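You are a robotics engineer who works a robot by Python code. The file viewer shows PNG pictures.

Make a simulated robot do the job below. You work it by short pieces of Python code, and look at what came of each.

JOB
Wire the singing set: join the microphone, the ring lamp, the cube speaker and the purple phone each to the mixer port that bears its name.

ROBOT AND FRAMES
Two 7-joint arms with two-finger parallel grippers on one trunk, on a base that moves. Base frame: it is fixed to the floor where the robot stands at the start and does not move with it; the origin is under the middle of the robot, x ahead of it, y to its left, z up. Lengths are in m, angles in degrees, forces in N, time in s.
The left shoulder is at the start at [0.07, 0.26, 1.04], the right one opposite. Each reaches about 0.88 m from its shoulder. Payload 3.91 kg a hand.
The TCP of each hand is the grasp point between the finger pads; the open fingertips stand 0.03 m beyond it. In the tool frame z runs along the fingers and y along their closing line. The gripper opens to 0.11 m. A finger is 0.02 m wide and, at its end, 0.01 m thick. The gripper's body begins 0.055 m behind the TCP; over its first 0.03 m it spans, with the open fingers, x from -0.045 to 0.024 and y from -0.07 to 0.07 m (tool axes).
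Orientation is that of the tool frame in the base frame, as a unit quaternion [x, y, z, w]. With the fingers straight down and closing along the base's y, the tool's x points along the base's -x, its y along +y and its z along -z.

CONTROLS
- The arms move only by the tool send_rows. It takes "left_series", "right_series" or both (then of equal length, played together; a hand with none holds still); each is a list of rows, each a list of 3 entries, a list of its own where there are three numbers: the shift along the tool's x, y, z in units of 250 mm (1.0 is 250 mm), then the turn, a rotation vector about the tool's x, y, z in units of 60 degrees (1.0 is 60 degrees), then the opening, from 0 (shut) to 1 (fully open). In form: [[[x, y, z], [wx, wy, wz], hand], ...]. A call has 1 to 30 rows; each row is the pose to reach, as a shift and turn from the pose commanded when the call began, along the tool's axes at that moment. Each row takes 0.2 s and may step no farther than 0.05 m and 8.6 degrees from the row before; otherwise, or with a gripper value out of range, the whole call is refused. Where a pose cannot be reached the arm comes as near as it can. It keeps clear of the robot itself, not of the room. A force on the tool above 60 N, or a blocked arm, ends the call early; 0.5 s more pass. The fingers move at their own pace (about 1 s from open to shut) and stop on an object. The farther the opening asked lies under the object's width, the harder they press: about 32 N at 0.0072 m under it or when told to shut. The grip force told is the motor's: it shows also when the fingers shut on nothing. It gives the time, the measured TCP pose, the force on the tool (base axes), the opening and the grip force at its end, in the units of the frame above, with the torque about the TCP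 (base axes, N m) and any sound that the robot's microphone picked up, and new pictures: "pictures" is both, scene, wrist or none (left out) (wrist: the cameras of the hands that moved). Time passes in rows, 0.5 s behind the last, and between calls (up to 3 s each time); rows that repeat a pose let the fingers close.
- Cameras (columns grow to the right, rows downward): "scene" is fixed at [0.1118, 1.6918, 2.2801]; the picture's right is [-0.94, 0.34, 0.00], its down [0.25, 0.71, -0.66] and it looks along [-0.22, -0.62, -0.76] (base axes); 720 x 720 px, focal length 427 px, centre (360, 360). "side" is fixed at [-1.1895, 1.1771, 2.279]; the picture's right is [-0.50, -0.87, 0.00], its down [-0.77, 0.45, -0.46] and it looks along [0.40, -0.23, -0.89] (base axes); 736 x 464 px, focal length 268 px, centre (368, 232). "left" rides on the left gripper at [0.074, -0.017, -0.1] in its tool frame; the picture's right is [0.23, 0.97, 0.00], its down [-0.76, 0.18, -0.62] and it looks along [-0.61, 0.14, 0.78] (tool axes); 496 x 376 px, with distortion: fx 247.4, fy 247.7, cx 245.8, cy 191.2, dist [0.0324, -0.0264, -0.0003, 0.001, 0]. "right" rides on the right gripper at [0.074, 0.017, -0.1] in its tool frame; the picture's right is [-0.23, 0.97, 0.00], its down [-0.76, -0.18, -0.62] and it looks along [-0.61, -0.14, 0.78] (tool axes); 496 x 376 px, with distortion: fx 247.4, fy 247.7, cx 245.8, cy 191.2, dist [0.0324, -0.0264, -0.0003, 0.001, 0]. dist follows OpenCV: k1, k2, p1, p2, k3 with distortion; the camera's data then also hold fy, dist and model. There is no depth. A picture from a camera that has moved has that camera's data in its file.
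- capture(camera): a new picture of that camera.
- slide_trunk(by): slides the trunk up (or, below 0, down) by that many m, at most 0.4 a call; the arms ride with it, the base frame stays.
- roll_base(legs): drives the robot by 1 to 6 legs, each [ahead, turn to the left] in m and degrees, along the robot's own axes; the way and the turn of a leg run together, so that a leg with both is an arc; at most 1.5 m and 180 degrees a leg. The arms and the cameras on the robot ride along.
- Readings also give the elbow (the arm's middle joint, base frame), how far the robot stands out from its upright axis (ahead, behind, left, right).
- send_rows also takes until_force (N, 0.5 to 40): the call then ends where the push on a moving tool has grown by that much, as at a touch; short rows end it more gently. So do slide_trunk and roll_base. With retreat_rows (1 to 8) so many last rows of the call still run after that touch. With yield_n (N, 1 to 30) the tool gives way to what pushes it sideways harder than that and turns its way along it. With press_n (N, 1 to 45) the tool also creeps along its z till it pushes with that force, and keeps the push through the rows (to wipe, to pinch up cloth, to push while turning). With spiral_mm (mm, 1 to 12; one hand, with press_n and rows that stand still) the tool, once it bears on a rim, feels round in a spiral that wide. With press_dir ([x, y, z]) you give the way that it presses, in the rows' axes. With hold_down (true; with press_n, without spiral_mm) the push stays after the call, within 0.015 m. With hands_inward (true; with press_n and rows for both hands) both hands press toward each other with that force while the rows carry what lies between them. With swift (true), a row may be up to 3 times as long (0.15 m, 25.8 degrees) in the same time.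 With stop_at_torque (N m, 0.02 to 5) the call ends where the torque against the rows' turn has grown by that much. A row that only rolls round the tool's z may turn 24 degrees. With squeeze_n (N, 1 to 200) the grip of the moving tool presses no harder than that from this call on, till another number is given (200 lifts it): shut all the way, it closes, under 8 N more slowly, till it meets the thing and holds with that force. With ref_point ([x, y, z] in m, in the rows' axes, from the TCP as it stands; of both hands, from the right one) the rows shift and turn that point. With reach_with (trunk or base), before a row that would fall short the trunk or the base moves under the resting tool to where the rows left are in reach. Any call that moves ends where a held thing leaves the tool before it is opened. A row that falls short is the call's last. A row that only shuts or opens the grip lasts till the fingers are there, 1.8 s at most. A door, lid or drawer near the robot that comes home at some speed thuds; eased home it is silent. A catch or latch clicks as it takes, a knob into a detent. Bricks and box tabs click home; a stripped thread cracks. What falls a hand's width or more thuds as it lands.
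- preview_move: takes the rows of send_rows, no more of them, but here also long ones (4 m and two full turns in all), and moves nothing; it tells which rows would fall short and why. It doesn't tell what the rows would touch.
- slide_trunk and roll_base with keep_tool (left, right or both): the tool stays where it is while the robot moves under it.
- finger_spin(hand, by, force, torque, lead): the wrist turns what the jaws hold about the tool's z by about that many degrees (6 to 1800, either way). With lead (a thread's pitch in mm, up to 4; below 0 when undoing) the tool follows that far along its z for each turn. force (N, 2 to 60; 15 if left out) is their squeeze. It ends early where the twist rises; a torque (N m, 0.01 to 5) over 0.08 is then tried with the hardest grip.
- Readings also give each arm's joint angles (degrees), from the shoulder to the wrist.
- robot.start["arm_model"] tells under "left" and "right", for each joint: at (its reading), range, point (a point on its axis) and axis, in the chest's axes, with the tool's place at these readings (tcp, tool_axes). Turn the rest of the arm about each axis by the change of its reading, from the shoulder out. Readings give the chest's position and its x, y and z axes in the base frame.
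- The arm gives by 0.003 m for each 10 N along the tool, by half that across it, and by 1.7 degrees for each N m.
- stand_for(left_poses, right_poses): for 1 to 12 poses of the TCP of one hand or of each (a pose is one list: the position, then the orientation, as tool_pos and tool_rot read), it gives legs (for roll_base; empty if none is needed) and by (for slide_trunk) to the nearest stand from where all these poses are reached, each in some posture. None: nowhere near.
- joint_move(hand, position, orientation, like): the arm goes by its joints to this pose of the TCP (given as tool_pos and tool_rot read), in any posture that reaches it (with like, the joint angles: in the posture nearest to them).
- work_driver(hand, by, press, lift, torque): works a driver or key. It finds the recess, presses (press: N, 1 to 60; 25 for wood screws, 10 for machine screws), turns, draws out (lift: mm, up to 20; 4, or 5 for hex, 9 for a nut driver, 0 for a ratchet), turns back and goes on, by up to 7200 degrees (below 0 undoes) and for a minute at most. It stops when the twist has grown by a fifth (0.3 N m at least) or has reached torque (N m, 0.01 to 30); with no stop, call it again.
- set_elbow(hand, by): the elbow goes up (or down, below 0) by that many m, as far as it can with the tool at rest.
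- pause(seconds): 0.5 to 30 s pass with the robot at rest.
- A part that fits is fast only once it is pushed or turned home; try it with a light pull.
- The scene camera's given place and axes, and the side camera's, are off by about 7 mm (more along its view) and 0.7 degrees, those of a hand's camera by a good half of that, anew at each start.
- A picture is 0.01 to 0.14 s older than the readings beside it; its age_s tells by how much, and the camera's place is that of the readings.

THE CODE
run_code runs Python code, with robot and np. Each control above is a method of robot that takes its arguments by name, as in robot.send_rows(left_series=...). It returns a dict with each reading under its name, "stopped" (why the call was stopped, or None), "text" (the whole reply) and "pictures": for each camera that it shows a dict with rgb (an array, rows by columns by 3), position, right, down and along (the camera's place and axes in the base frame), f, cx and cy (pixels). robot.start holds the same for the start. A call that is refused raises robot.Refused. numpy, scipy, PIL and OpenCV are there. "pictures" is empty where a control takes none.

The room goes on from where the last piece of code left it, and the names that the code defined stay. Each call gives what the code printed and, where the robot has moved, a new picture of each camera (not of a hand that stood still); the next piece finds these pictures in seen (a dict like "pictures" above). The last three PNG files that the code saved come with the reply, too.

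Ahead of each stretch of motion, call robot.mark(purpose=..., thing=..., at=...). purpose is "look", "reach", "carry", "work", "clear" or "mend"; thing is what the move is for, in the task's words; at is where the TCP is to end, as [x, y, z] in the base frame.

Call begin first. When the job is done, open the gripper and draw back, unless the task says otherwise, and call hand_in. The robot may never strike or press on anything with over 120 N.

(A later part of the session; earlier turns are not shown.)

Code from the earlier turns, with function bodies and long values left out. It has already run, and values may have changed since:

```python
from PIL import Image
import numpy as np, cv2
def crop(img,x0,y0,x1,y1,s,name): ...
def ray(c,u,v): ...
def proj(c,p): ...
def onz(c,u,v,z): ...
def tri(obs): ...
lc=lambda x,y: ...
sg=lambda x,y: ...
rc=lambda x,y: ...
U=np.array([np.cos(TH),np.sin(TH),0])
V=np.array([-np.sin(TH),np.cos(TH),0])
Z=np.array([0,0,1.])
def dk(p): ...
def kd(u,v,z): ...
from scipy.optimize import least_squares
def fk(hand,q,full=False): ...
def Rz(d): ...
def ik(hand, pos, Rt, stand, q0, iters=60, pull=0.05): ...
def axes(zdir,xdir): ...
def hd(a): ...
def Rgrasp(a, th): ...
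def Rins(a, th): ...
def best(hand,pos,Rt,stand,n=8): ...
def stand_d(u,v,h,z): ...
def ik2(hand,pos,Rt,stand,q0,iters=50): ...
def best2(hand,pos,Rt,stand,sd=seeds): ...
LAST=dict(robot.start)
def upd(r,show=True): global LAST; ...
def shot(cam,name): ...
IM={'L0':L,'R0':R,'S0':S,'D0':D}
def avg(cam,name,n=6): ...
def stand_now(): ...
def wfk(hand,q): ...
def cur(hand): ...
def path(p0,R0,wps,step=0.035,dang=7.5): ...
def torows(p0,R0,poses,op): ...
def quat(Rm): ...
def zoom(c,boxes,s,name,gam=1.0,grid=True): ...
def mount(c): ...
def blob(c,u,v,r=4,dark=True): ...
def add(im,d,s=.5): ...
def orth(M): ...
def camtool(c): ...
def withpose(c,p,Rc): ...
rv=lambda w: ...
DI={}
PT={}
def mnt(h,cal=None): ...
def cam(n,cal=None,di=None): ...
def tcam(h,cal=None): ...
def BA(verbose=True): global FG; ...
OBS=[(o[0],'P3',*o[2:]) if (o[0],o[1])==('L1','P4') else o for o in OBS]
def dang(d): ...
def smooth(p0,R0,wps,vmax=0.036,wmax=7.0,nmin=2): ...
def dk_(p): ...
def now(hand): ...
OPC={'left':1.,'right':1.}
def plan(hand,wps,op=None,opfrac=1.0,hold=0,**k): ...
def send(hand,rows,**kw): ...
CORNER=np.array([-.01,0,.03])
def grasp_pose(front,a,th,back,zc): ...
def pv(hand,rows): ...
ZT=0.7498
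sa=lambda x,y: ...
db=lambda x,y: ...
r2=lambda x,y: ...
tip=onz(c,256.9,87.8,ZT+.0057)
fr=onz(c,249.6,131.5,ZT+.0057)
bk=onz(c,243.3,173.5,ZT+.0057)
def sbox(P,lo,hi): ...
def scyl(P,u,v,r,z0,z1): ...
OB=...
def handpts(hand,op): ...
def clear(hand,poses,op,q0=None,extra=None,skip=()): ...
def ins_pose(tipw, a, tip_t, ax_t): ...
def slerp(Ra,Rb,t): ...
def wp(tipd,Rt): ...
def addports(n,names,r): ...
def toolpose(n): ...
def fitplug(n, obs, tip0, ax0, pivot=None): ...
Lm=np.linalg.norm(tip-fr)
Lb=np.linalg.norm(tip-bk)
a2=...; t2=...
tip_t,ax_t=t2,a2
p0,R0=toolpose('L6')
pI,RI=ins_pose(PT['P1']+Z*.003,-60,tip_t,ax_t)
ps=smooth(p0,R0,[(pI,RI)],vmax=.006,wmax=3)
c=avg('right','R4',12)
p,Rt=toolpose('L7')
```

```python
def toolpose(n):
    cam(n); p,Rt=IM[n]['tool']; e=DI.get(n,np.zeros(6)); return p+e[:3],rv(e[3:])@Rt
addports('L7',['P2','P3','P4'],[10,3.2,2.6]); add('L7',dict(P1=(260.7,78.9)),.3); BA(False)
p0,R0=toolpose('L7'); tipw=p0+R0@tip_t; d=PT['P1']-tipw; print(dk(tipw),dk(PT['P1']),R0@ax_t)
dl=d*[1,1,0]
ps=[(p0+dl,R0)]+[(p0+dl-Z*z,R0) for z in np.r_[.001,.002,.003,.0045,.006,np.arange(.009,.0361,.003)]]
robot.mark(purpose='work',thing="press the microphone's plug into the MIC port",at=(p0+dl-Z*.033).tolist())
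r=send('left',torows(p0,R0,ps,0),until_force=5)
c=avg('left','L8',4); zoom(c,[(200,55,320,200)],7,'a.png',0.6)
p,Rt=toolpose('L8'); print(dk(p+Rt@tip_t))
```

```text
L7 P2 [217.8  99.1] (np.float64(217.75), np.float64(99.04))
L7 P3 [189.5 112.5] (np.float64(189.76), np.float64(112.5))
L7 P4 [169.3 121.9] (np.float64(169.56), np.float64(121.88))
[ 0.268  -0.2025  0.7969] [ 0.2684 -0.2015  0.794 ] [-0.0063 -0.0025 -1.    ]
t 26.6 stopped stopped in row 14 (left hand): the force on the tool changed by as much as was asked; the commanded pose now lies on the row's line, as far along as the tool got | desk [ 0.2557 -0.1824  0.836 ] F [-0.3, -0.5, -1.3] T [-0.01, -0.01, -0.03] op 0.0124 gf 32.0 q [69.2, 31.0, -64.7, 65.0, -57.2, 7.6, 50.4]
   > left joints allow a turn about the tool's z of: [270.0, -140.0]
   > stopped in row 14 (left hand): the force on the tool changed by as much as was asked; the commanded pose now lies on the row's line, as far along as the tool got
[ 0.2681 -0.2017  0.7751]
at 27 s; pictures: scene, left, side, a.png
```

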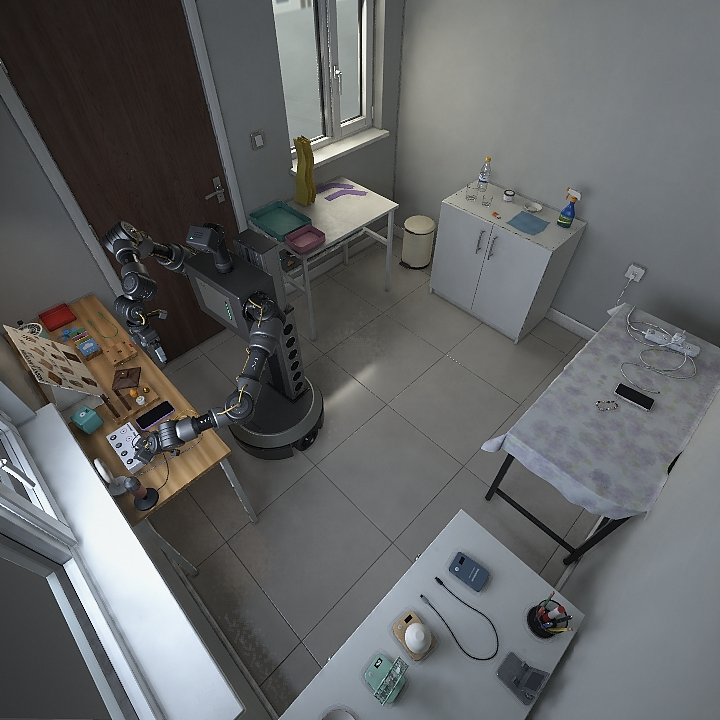

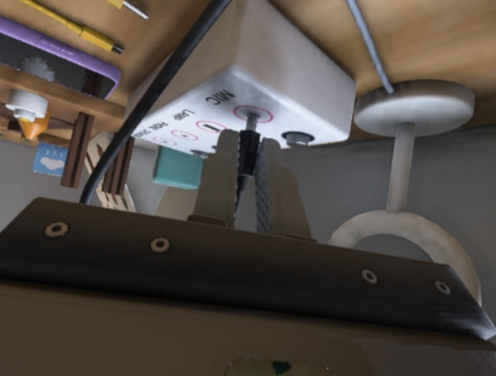

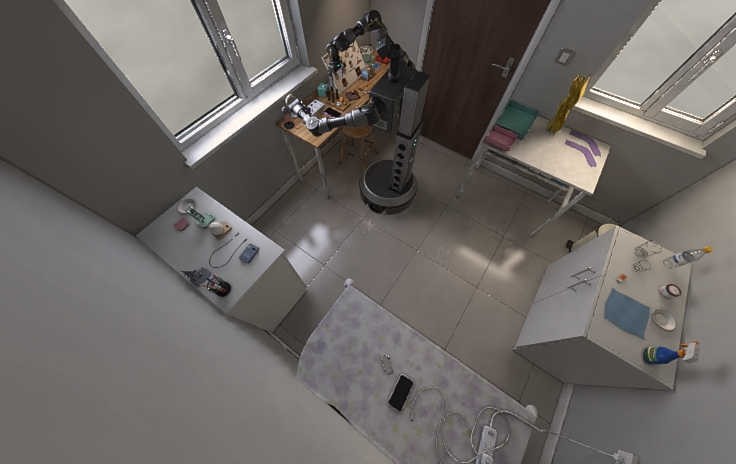

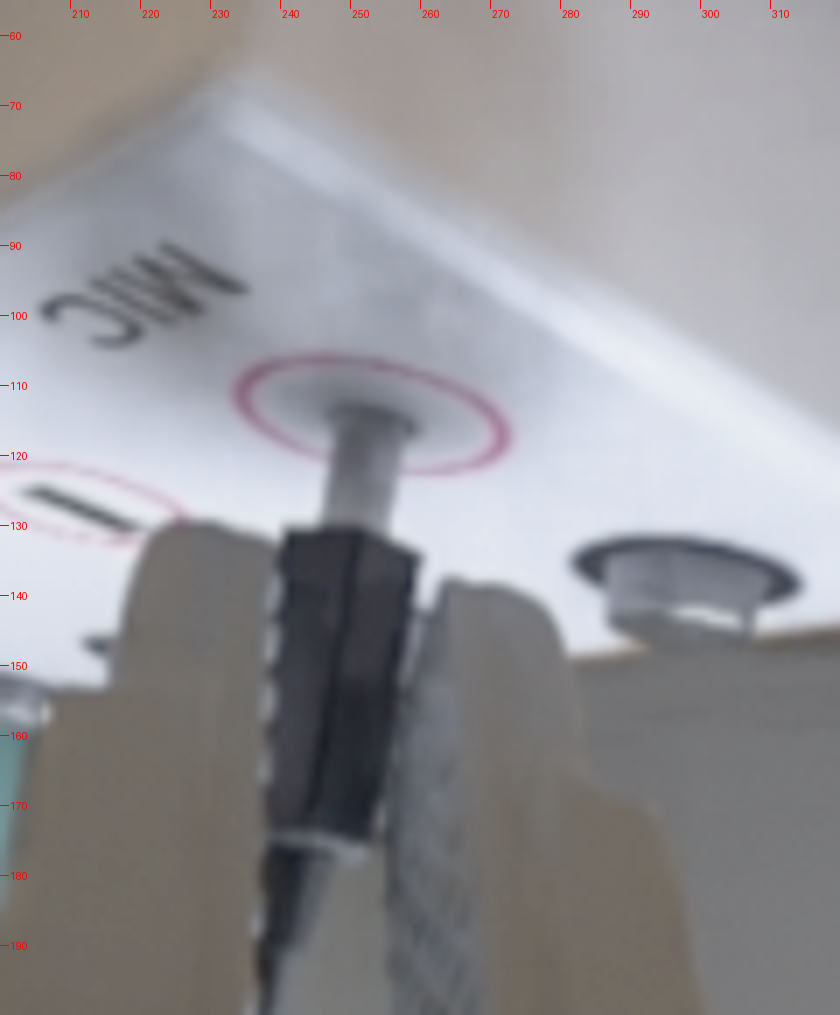

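```python
p0,R0=toolpose('L8')
ps=[(p0-Z*z,R0) for z in np.arange(.0015,.0171,.0015)]
r=send('left',torows(p0,R0,ps,0),until_force=20)
c=avg('left','L9',4); zoom(c,[(200,85,320,200)],8,'a.png',0.6)
p,Rt=toolpose('L9'); print(dk(p+Rt@tip_t))
```

```text
t 29.2 stopped None | desk [ 0.2558 -0.181   0.8256] F [-0.8, 0.6, 8.7] T [-0.08, -0.09, -0.03] op 0.0124 gf 31.8 q [68.0, 30.7, -64.8, 64.0, -55.7, 8.1, 48.9]
   > left joints allow a turn about the tool's z of: [270.0, -150.0]
   > heard: snap
[ 0.2686 -0.2024  0.764 ]
at 29 s; pictures: scene, left, side, a.png
```

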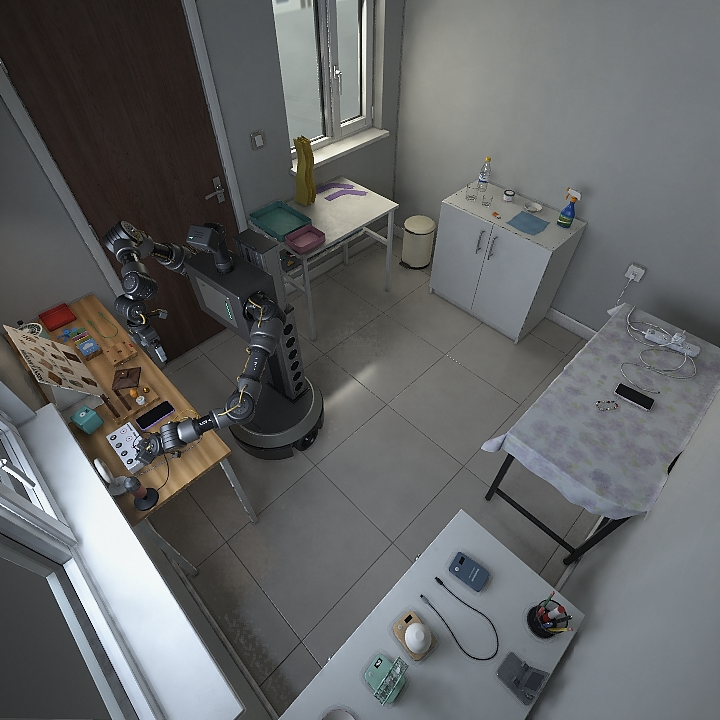

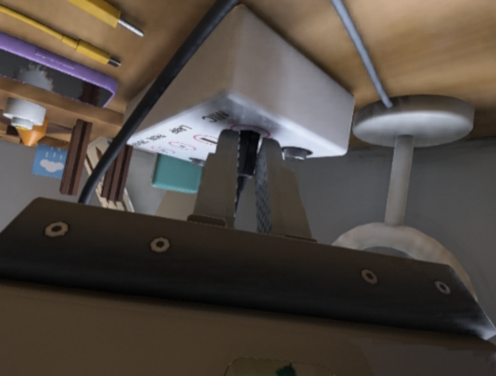

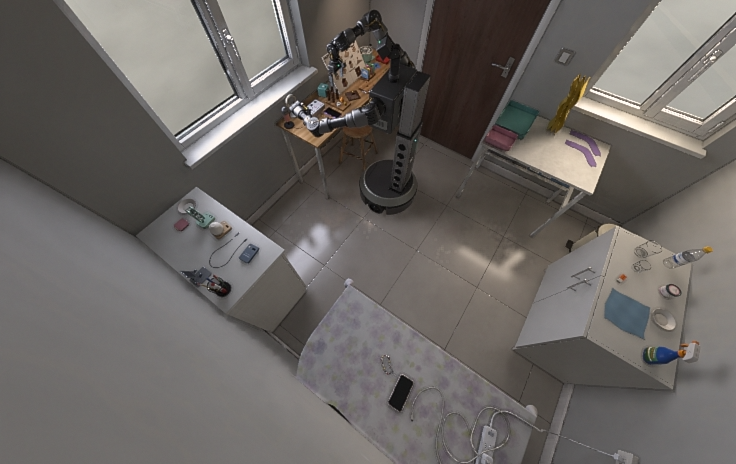

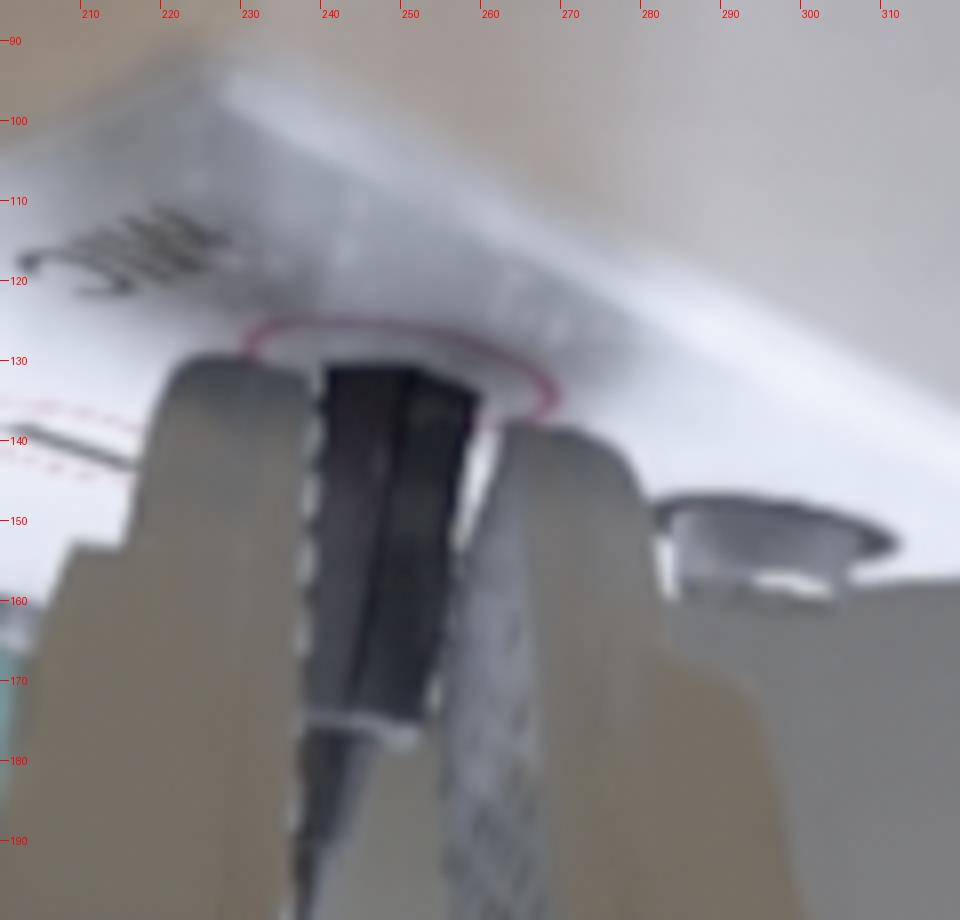

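```python
p0,R0=toolpose('L9')
ps=[(p0+Z*z,R0) for z in (.003,.005,.0065,.0065,.0065)]
r=send('left',torows(p0,R0,ps,0))
c=avg('left','L10',4); zoom(c,[(200,85,320,200)],8,'a.png',0.6)
p,Rt=toolpose('L10'); print(dk(p+Rt@tip_t))
c=avg('right','R5',6); Image.fromarray(c['rgb'][0:250,200:450]).resize((1000,1000),Image.LANCZOS).save('b.png')
c=avg('scene','S1',3); zoom(c,[(90,400,230,530)],7,'c.png',0.8)
```

```text
t 30.2 stopped None | desk [ 0.256  -0.1816  0.8257] F [0.3, -1.2, -1.1] T [-0.04, 0.05, -0.03] op 0.0124 gf 32.4 q [68.4, 30.6, -65.0, 64.3, -56.4, 7.3, 49.4]
   > left joints allow a turn about the tool's z of: [270.0, -140.0]
[ 0.2687 -0.2013  0.7645]
at 30 s; pictures: scene, side, a.png, b.png, c.png
```

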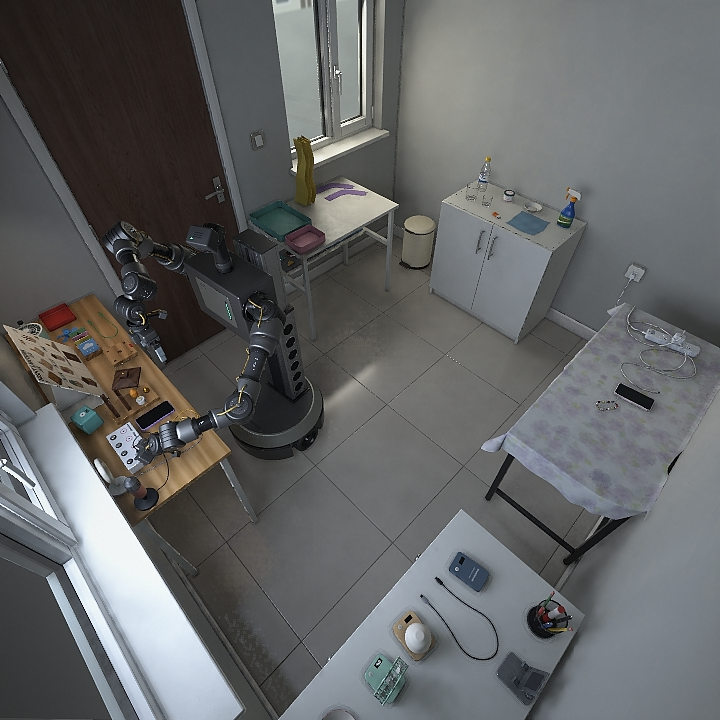

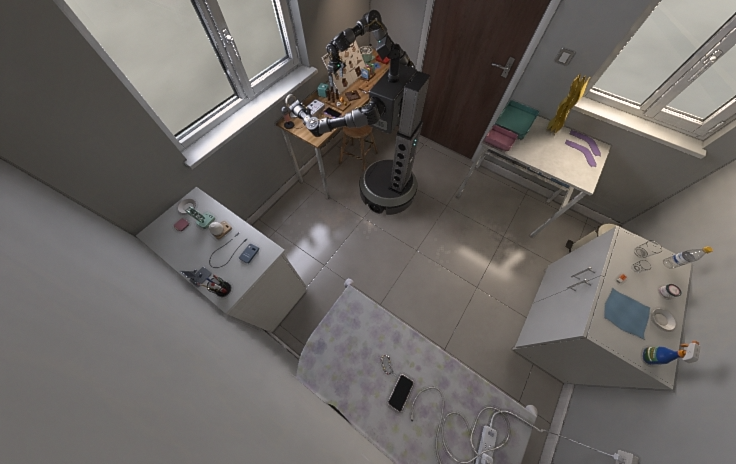

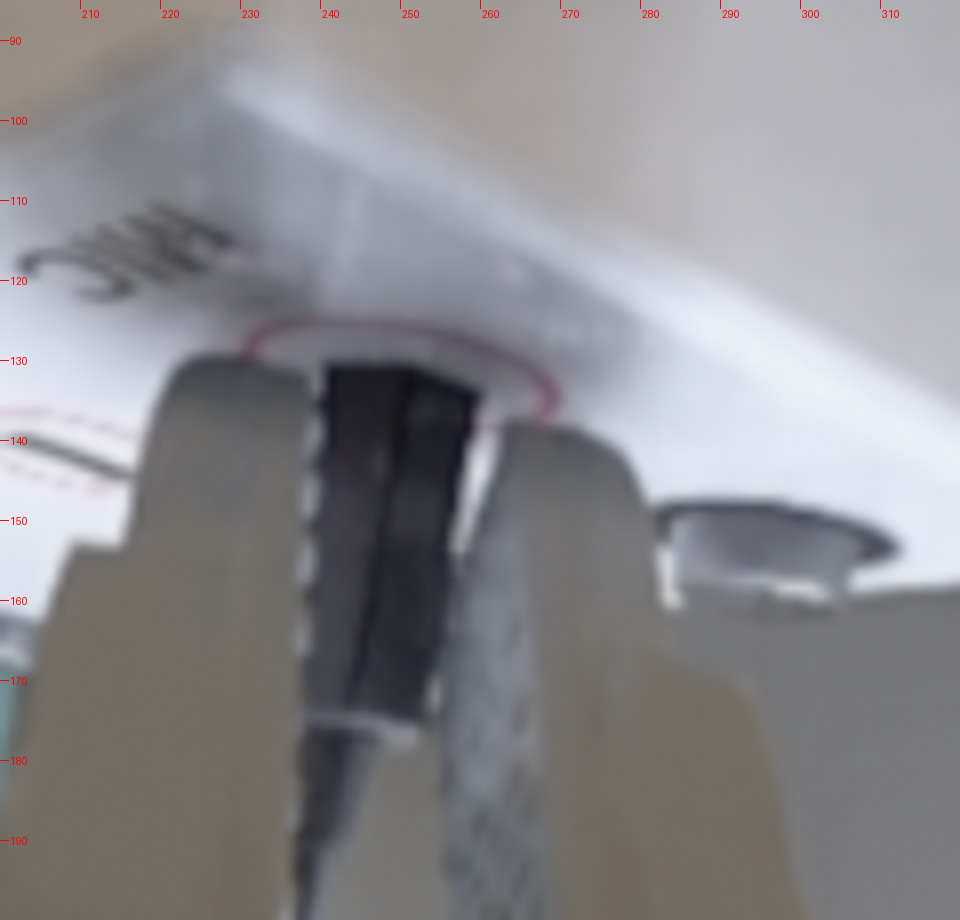

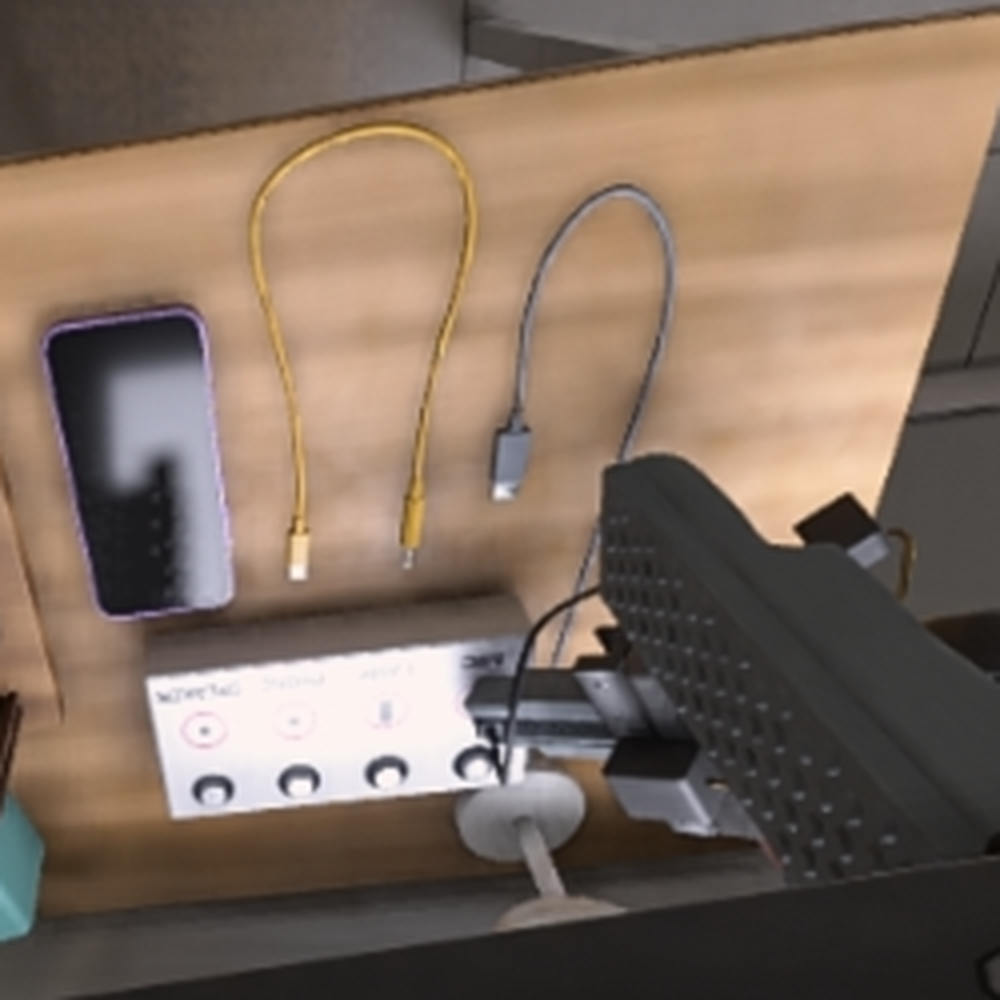

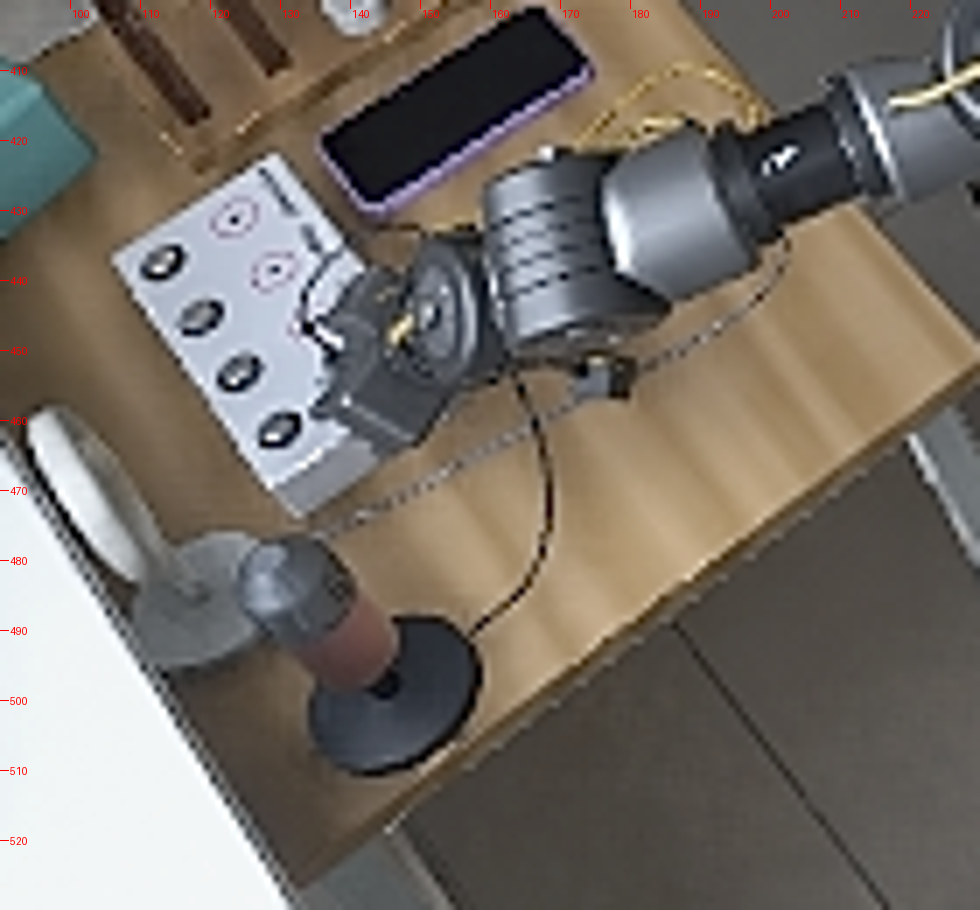

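```python
au=dang(PT['UT']-PT['UB']); print('usb ang',au)
uf=PT['UF'].copy()
gp,gR=grasp_pose(uf,au,36,.0155,ZT+.02)
p0,R0=now('left'); zt=R0[:,2]
wps=[(p0-zt*.012+Z*.001,R0),(p0-zt*.06+Z*.012,R0),(kd(.165,-.115,.905),slerp(R0,gR,.3))]
ps=[(p0,R0)]*2+smooth(p0,R0,wps,vmax=.025)
clear('left',ps,.024,LAST['left_joint angles'])
rows=torows(p0,R0,ps,[.17]+[.024/.11]*(len(ps)-1)); 
if pv('left',rows):
    robot.mark(purpose='clear',thing="the microphone's plug",at=ps[-1][0].tolist())
    r=send('left',rows)
    c=avg('right','R6',6); Image.fromarray(c['rgb'][0:250,200:450]).resize((1000,1000),Image.LANCZOS).save('b.png')
    c=avg('scene','S2',3); zoom(c,[(90,400,230,530)],7,'c.png',0.8)
```

```text
usb ang -3.297912056105556
clear {'mixer': (0.0031, 1, [0.01, -0.022, 0.03]), 'knobs': (0.0089, 1, [-0.01, 0.022, 0.03])} jm 24 [ 88.  48. -86.  98. -60.  -0.  38.]
13 rows: every row is in reach
t 33.6 stopped None | desk [ 0.1652 -0.1138  0.906 ] F [-0.2, -0.8, 0.4] T [-0.01, 0.04, 0.02] op 0.0239 gf 0.1 q [78.2, 46.3, -68.1, 96.7, -70.2, -4.4, 33.3]
   > left joints allow a turn about the tool's z of: [210.0, -140.0]
at 34 s; pictures: scene, left, side, b.png, c.png
```

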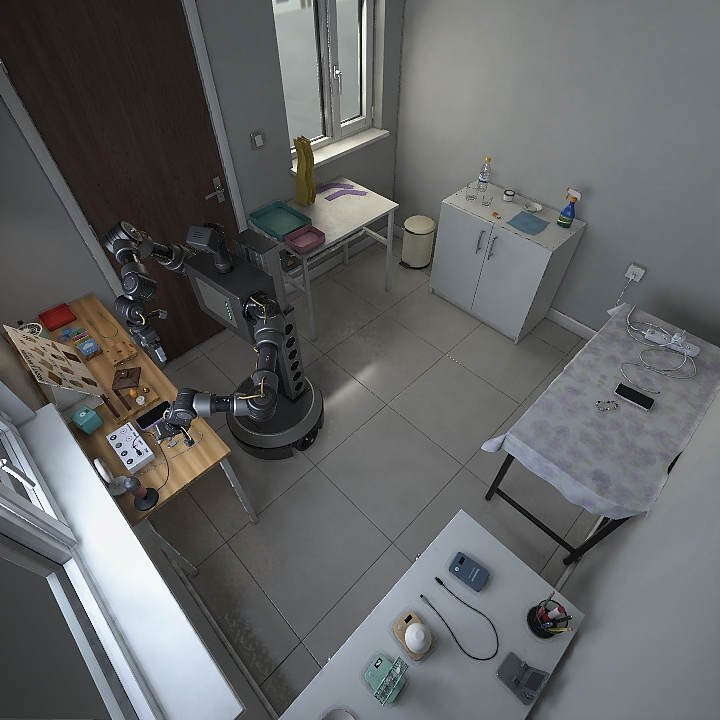

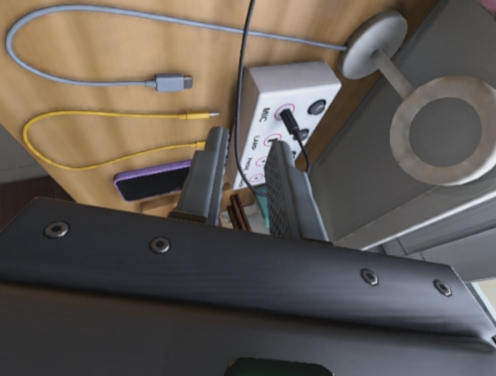

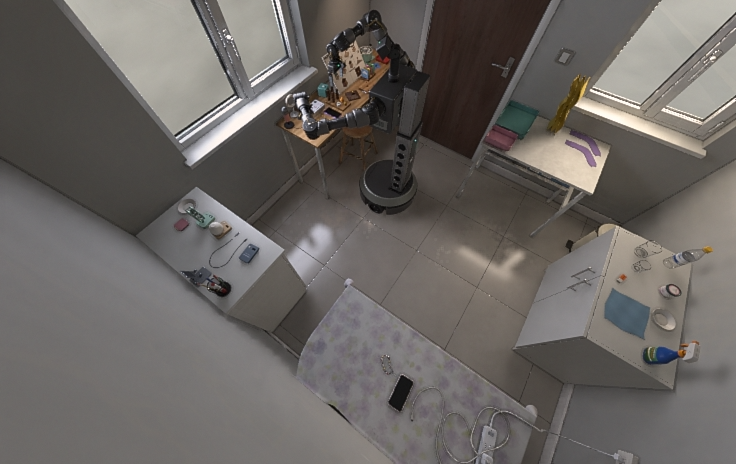

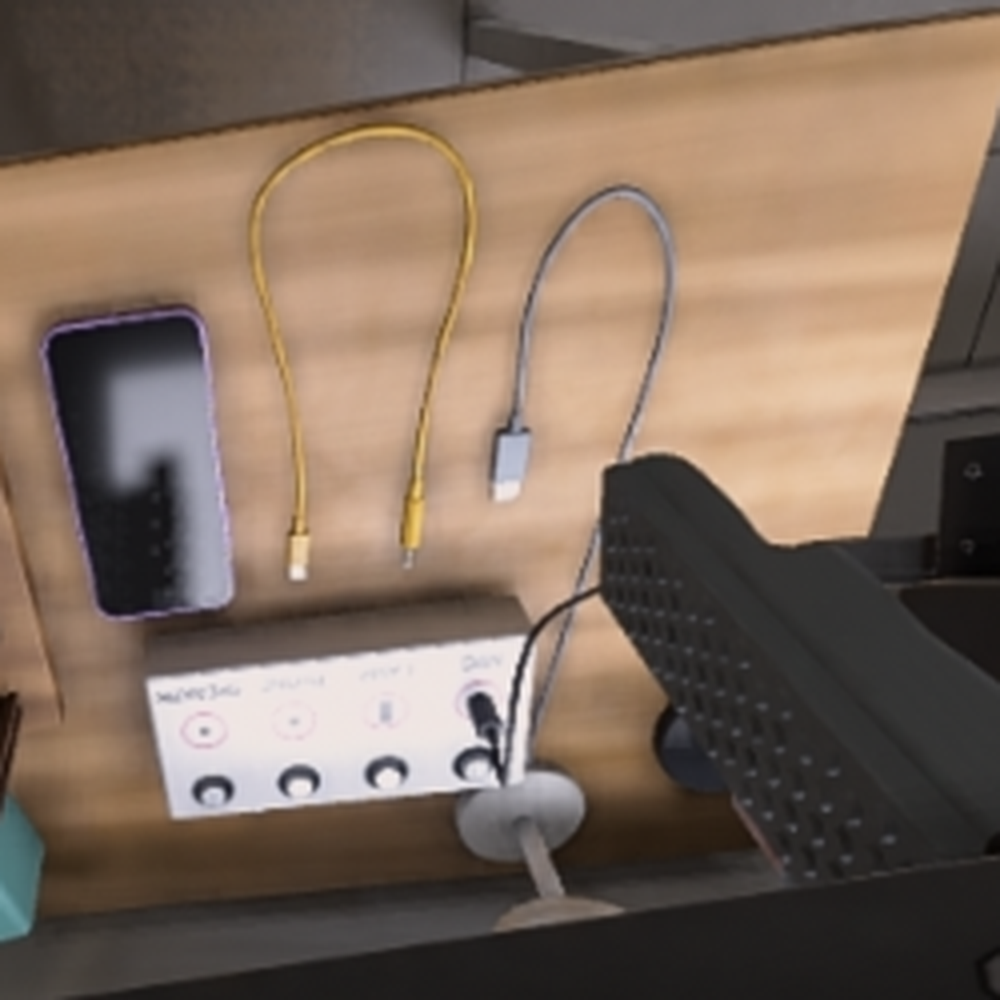

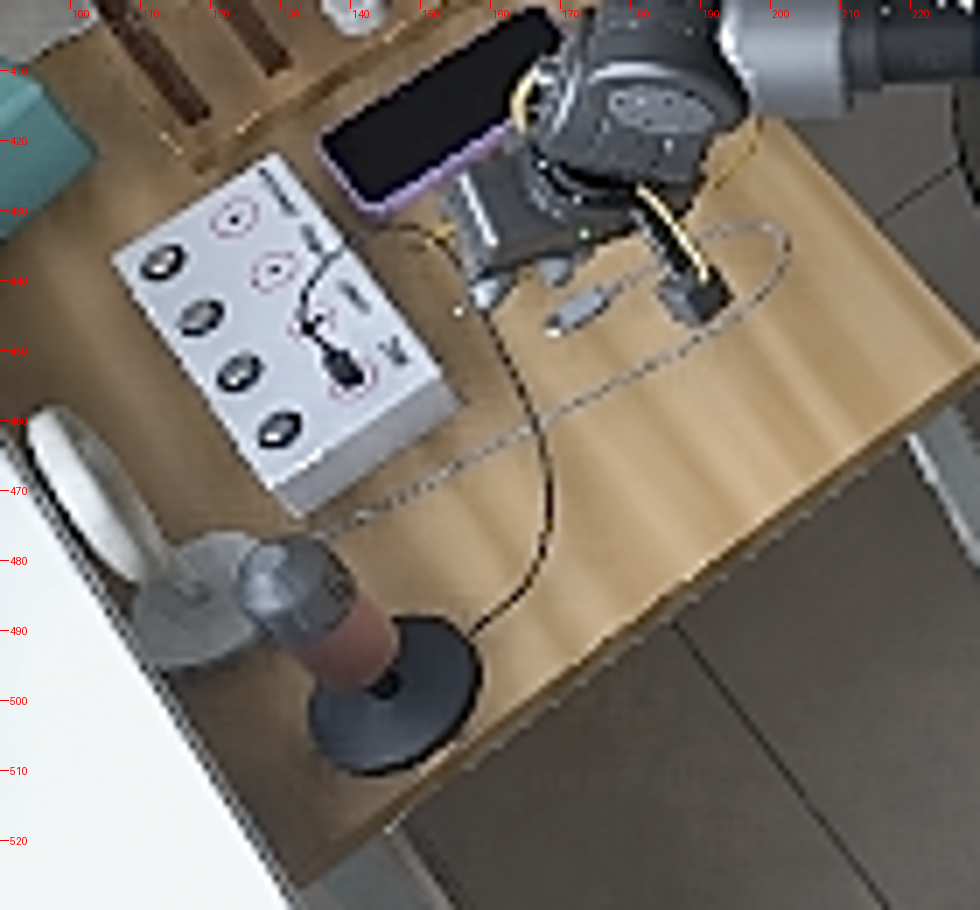

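```python
c=avg('left','L11',6); zoom(c,[(150,0,350,230)],5,'a.png',0.7)
DI['S2']=DI['S0']; DI['R6']=DI['R3']
def pdist(p,poly):
    poly=np.array(poly,float);a=poly[:-1];b=poly[1:];t=np.clip(((p-a)*(b-a)).sum(1)/((b-a)**2).sum(1),0,1);return np.linalg.norm(a+(b-a)*t[:,None]-p,axis=1).min()
sp=[(90+x/7,400+y/7) for x,y in[(335,352),(305,325),(305,295),(325,262),(365,237),(410,227),(445,240),(470,275),(490,325),(520,385),(545,445),(548,510),(535,580),(475,632)]]
rp=[(200+x/4,y/4) for x,y in[(488,735),(503,783),(510,740),(517,680),(535,625),(570,600),(600,588)]]
lp=[(297,135),(305,152),(307,172),(290,198),(262,198),(242,178),(235,150),(238,100),(243,50),(252,0)]
cs,cr,cl=cam('S2'),cam('R6'),cam('L11')
for u,v in sp:
    zs=np.arange(.752,.95,.002); Pz=[onz(cs,u,v,z) for z in zs]
    er=np.array([pdist(proj(cr,p),rp) for p in Pz]); el=np.array([pdist(proj(cl,p),lp) for p in Pz])
    i=np.argmin(er+el*.4); j=np.argmin(el); print(dk(Pz[i]),er[i].round(1),el[i].round(1),'| left only',dk(Pz[j]),el[j].round(1))
```

```text
[ 0.2665 -0.1957  0.83  ] 0.5 1.6 | left only [ 0.2666 -0.1973  0.828 ] 0.9
[ 0.2697 -0.2048  0.852 ] 0.4 1.6 | left only [ 0.2698 -0.2064  0.85  ] 0.3
[ 0.2609 -0.2088  0.868 ] 0.8 0.9 | left only [ 0.2608 -0.2071  0.87  ] 0.8
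[ 0.2439 -0.2102  0.88  ] 0.5 1.3 | left only [ 0.2438 -0.2086  0.882 ] 0.4
[ 0.2216 -0.2095  0.88  ] 0.3 4.7 | left only [ 0.2216 -0.271   0.806 ] 0.0
[ 0.2014 -0.2065  0.87  ] 0.1 0.2 | left only [ 0.2014 -0.2098  0.866 ] 0.0
[ 0.1916 -0.1969  0.856 ] 0.6 2.0 | left only [ 0.1917 -0.1937  0.86  ] 0.4
[ 0.1921 -0.1831  0.836 ] 0.1 1.6 | left only [ 0.1921 -0.1815  0.838 ] 0.5
[ 0.199  -0.1639  0.814 ] 0.1 1.4 | left only [ 0.199  -0.1624  0.816 ] 0.3
[ 0.2049 -0.1394  0.786 ] 5.0 5.9 | left only [ 0.205  -0.1321  0.796 ] 0.3
[ 0.2129 -0.1193  0.754 ] 11.6 14.2 | left only [ 0.213 -0.101  0.78 ] 0.5
[ 0.231  -0.0841  0.752 ] 23.7 50.5 | left only [0.2301 0.0056 0.884 ] 7.4
[ 0.2561 -0.0521  0.752 ] 37.2 123.5 | left only [0.2539 0.0111 0.848 ] 13.5
[0.2889 0.0124 0.844 ] 99.1 4.5 | left only [0.2888 0.0137 0.846 ] 2.3
at 34 s; pictures: a.png
```

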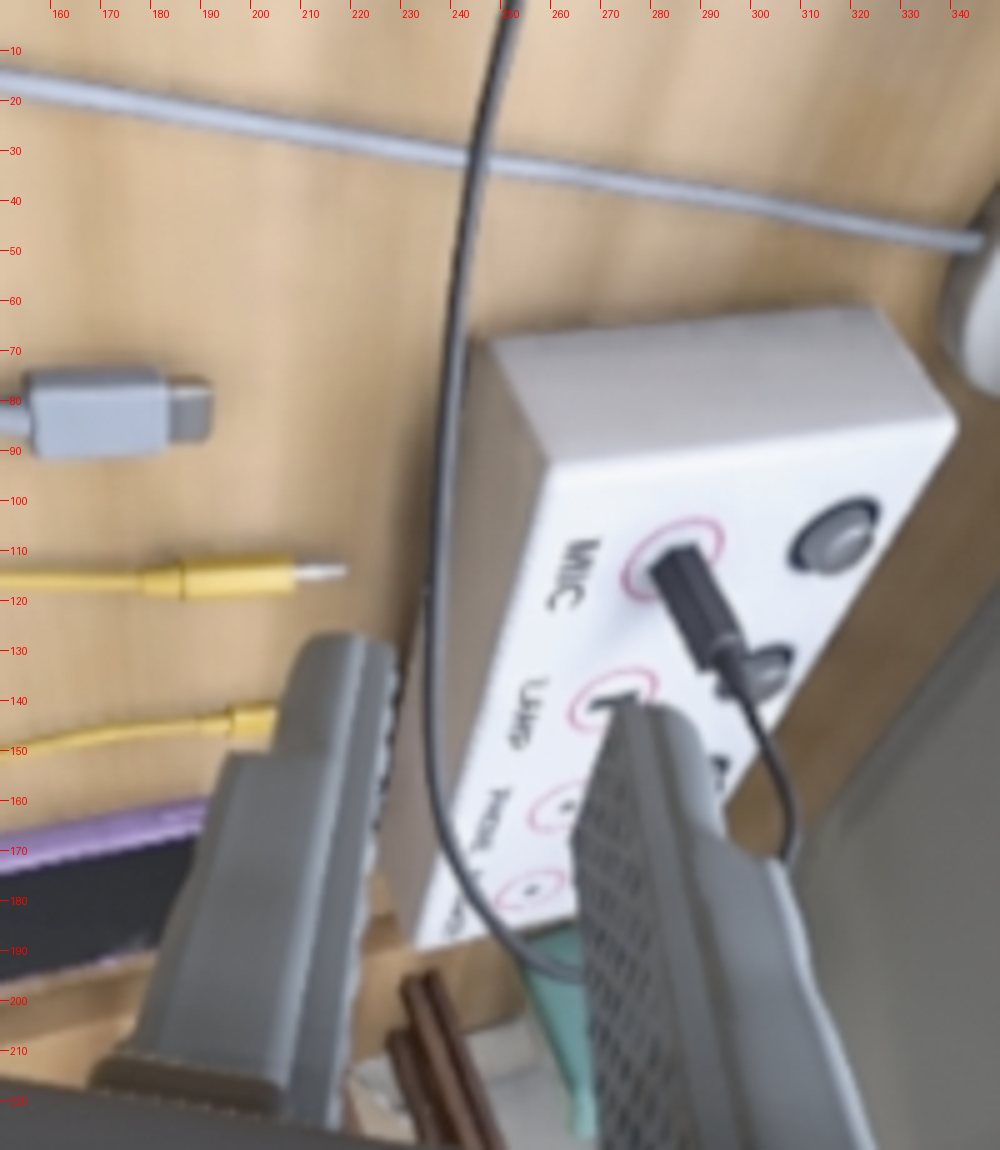

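```python
MICC=np.array([[.268,-.2,.83],[.27,-.205,.852],[.261,-.209,.868],[.244,-.21,.88],[.222,-.21,.88],[.201,-.207,.87],[.192,-.196,.856],[.192,-.183,.836],[.199,-.163,.815],[.205,-.132,.796],[.213,-.101,.78],[.23,-.07,.765],[.29,-.047,.755]])
def dens(C,n=5): return np.vstack([C[i]+(C[i+1]-C[i])*t for i in range(len(C)-1) for t in np.arange(n)/n])
def cableob(C): 
    Cd=dens(C); return lambda P:np.linalg.norm(P[:,None]-Cd[None],axis=2).min(1)-.002
OB['miccable']=cableob(MICC); OB['micplug']=lambda P:scyl(P,.2684,-.2015,.007,.79,.822)
gp,gR=grasp_pose(uf,au,36,.0155,ZT+.018)
p0,R0=now('left')
ps=smooth(p0,R0,[(kd(.135,-.15,.86),slerp(R0,gR,.6)),(gp,gR)])
clear('left',ps,.034,LAST['left_joint angles'])
rows=torows(p0,R0,ps,np.linspace(.024,.034,len(ps)+1)[1:].clip(.029)/.11*0+.034/.11)
if pv('left',rows):
    robot.mark(purpose='reach',thing="the ring lamp's plug",at=(gp-Z*.018).tolist())
    r=send('left',rows)
    c=avg('left','L12',6); zoom(c,[(190,80,310,210)],8,'a.png',0.8)
    print({k:proj(cam('L12'),PT[k]).round(1) for k in('UT','UF','UB','JT','P2','P3','P4')})
```

```text
clear {'desk': (0.0178, 15, [-0.01, -0.017, 0.03]), 'miccable': (0.0217, 10, [0.01, 0.027, 0.03])} jm 20 [ 55.  42. -80. 117. -23. -67. -80.]
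16 rows: every row is in reach
t 37.3 stopped None | desk [ 0.1325 -0.1826  0.7907] F [-0.5, -0.5, -0.1] T [-0.02, 0.0, 0.01] op 0.0341 gf 0.1 q [68.7, 41.1, -98.3, 116.8, -21.9, -65.9, -67.6]
   > left joints allow a turn about the tool's z of: [140.0, -300.0]
{'UT': array([245.5, 133.7]), 'UF': array([243.8, 145.6]), 'UB': array([238.2, 179. ]), 'JT': array([312.1, 106.2]), 'P2': array([363.9,  -1.3]), 'P3': array([425.9,  16.3]), 'P4': array([481.3,  33.5])}
at 37 s; pictures: scene, left, side, a.png
```

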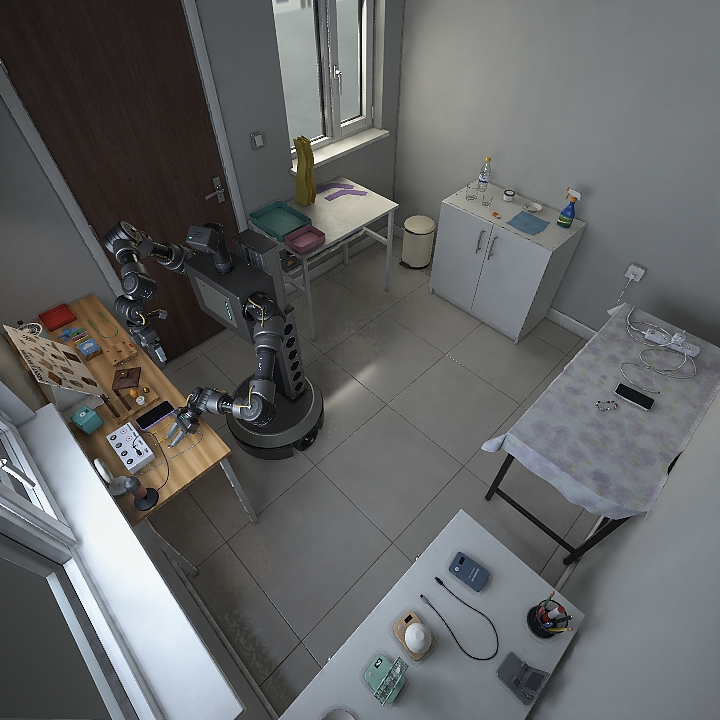

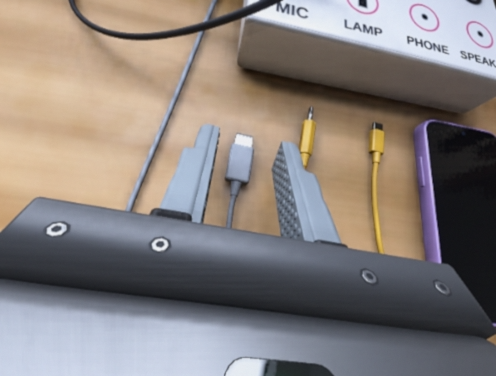

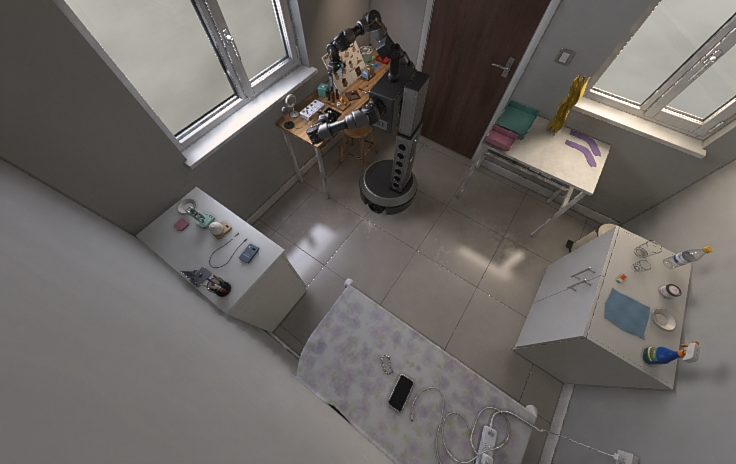

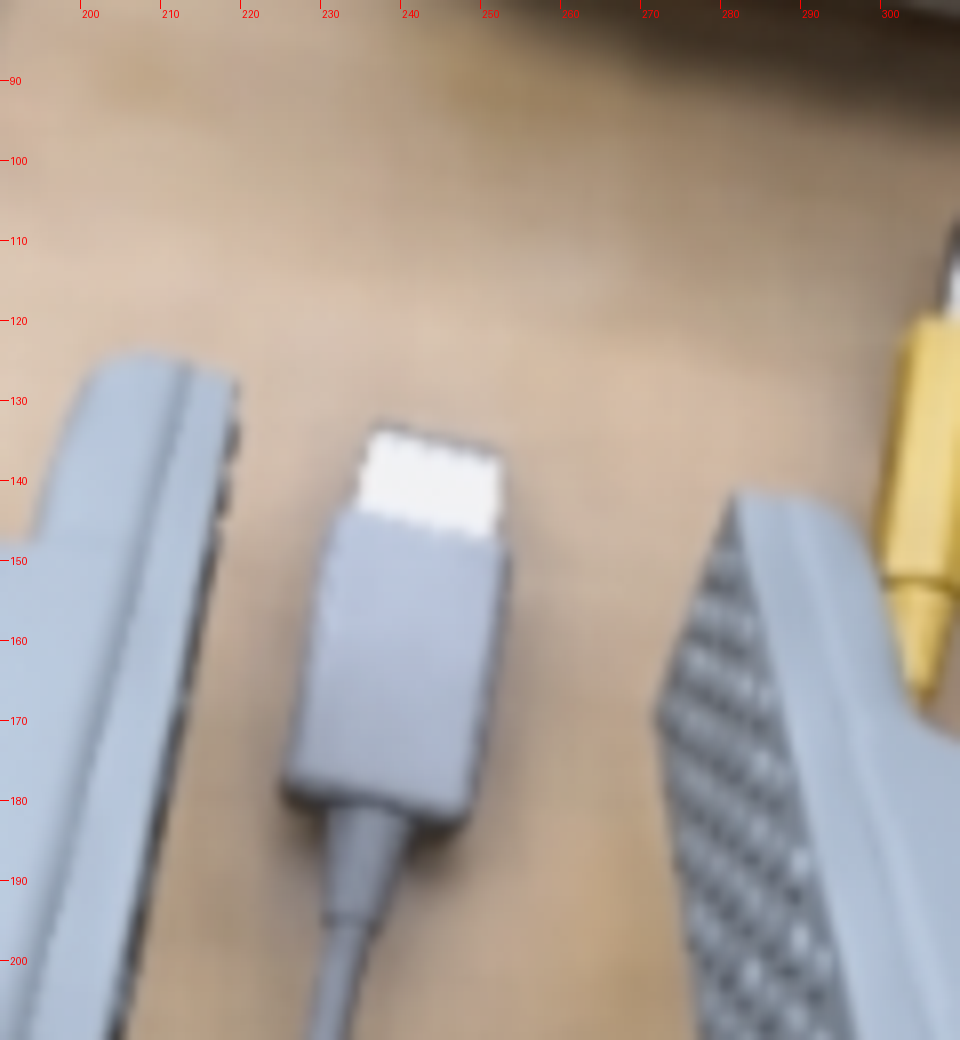

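```python
addports('L12',['P3','P4'],[4.5,4.5]); add('L12',dict(UT=(245.0,134.0),UF=(243.0,145.5),UB=(237.5,179.3),JT=(311.5,106.0)),.6)
BA(False); p0,R0=toolpose('L12'); print(dk(p0),dk(IM['L12']['tool'][0]),dk(gp),dk(p0+R0@CORNER),[dk(PT[k]) for k in('UT','UF','UB')])
au=dang(PT['UT']-PT['UB']); print(au)
gp,gR=grasp_pose(PT['UF'].copy(),au,36,.0155,ZT-.002)
g1=gp+Z*.007
ps=smooth(p0,R0,[(g1,gR)],vmax=.006)+path(g1,gR,[(gp,gR)],step=.002)
r=send('left',torows(p0,R0,ps,OPC['left']),until_force=2.5)
p,Rt=now('left'); print('corner',dk(p+Rt@CORNER))
```

```text
L12 P3 [425.9  16.3] (np.float64(424.77), np.float64(16.91))
L12 P4 [481.3  33.5] (np.float64(480.26), np.float64(33.98))
[ 0.1325 -0.1829  0.7922] [ 0.1325 -0.1827  0.7919] [ 0.1331 -0.1821  0.7935] [ 0.1509 -0.1839  0.7665] [array([ 0.1763, -0.1845,  0.7556]), array([ 0.1669, -0.1839,  0.7568]), array([ 0.1433, -0.1826,  0.7562])]
-3.4039192585291813
t 39.5 stopped stopped in row 7 (left hand): the force on the tool changed by as much as was asked; the commanded pose now lies on the row's line, as far along as the tool got | desk [ 0.1334 -0.1809  0.7755] F [0.2, 0.1, 1.1] T [0.02, -0.02, -0.01] op 0.0341 gf 0.0 q [68.2, 41.2, -102.8, 115.0, -11.1, -64.3, -75.1]
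   > left joints allow a turn about the tool's z of: [130.0, -290.0]
   > stopped in row 7 (left hand): the force on the tool changed by as much as was asked; the commanded pose now lies on the row's line, as far along as the tool got
corner [ 0.1519 -0.1821  0.7495]
at 40 s; pictures: scene, left, side
```

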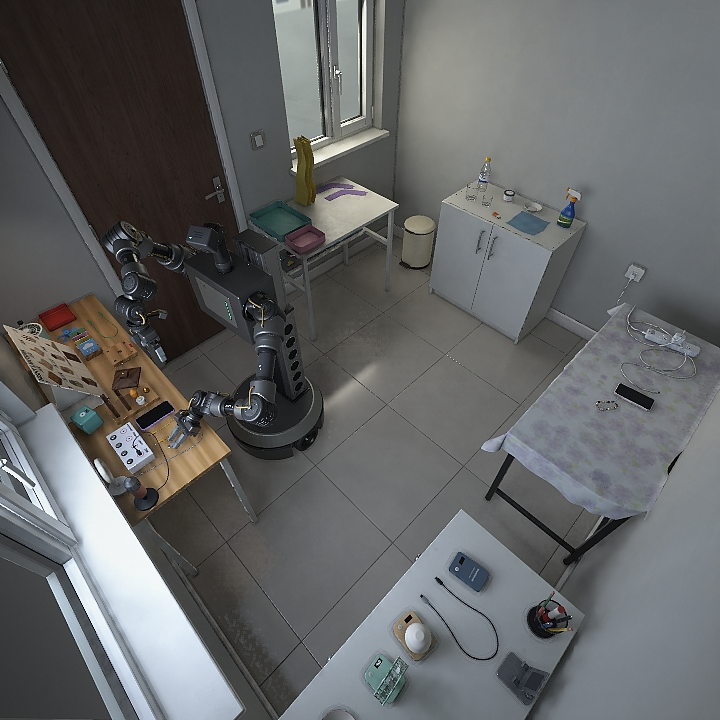

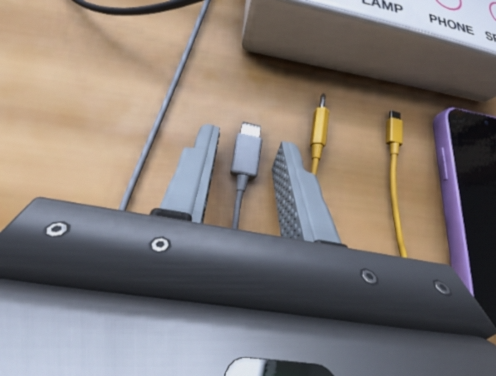

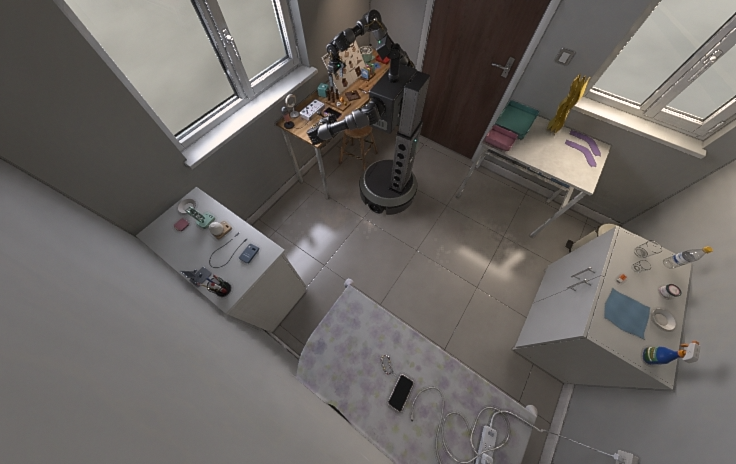

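```python
p0,R0=now('left')
r=send('left',torows(p0,R0,[(p0+Z*.0007,R0)]*4,[.2,.1,0,0]))
c=avg('left','L13',6); zoom(c,[(215,105,285,200)],11,'a.png',0.9)
```

```text
t 41.3 stopped None | desk [ 0.133  -0.1815  0.7772] F [0.4, -0.6, 0.6] T [-0.02, -0.02, -0.01] op 0.0147 gf 29.2 q [68.2, 41.2, -102.6, 115.1, -11.4, -64.4, -74.9]
   > left joints allow a turn about the tool's z of: [130.0, -290.0]
at 41 s; pictures: scene, left, side, a.png
```

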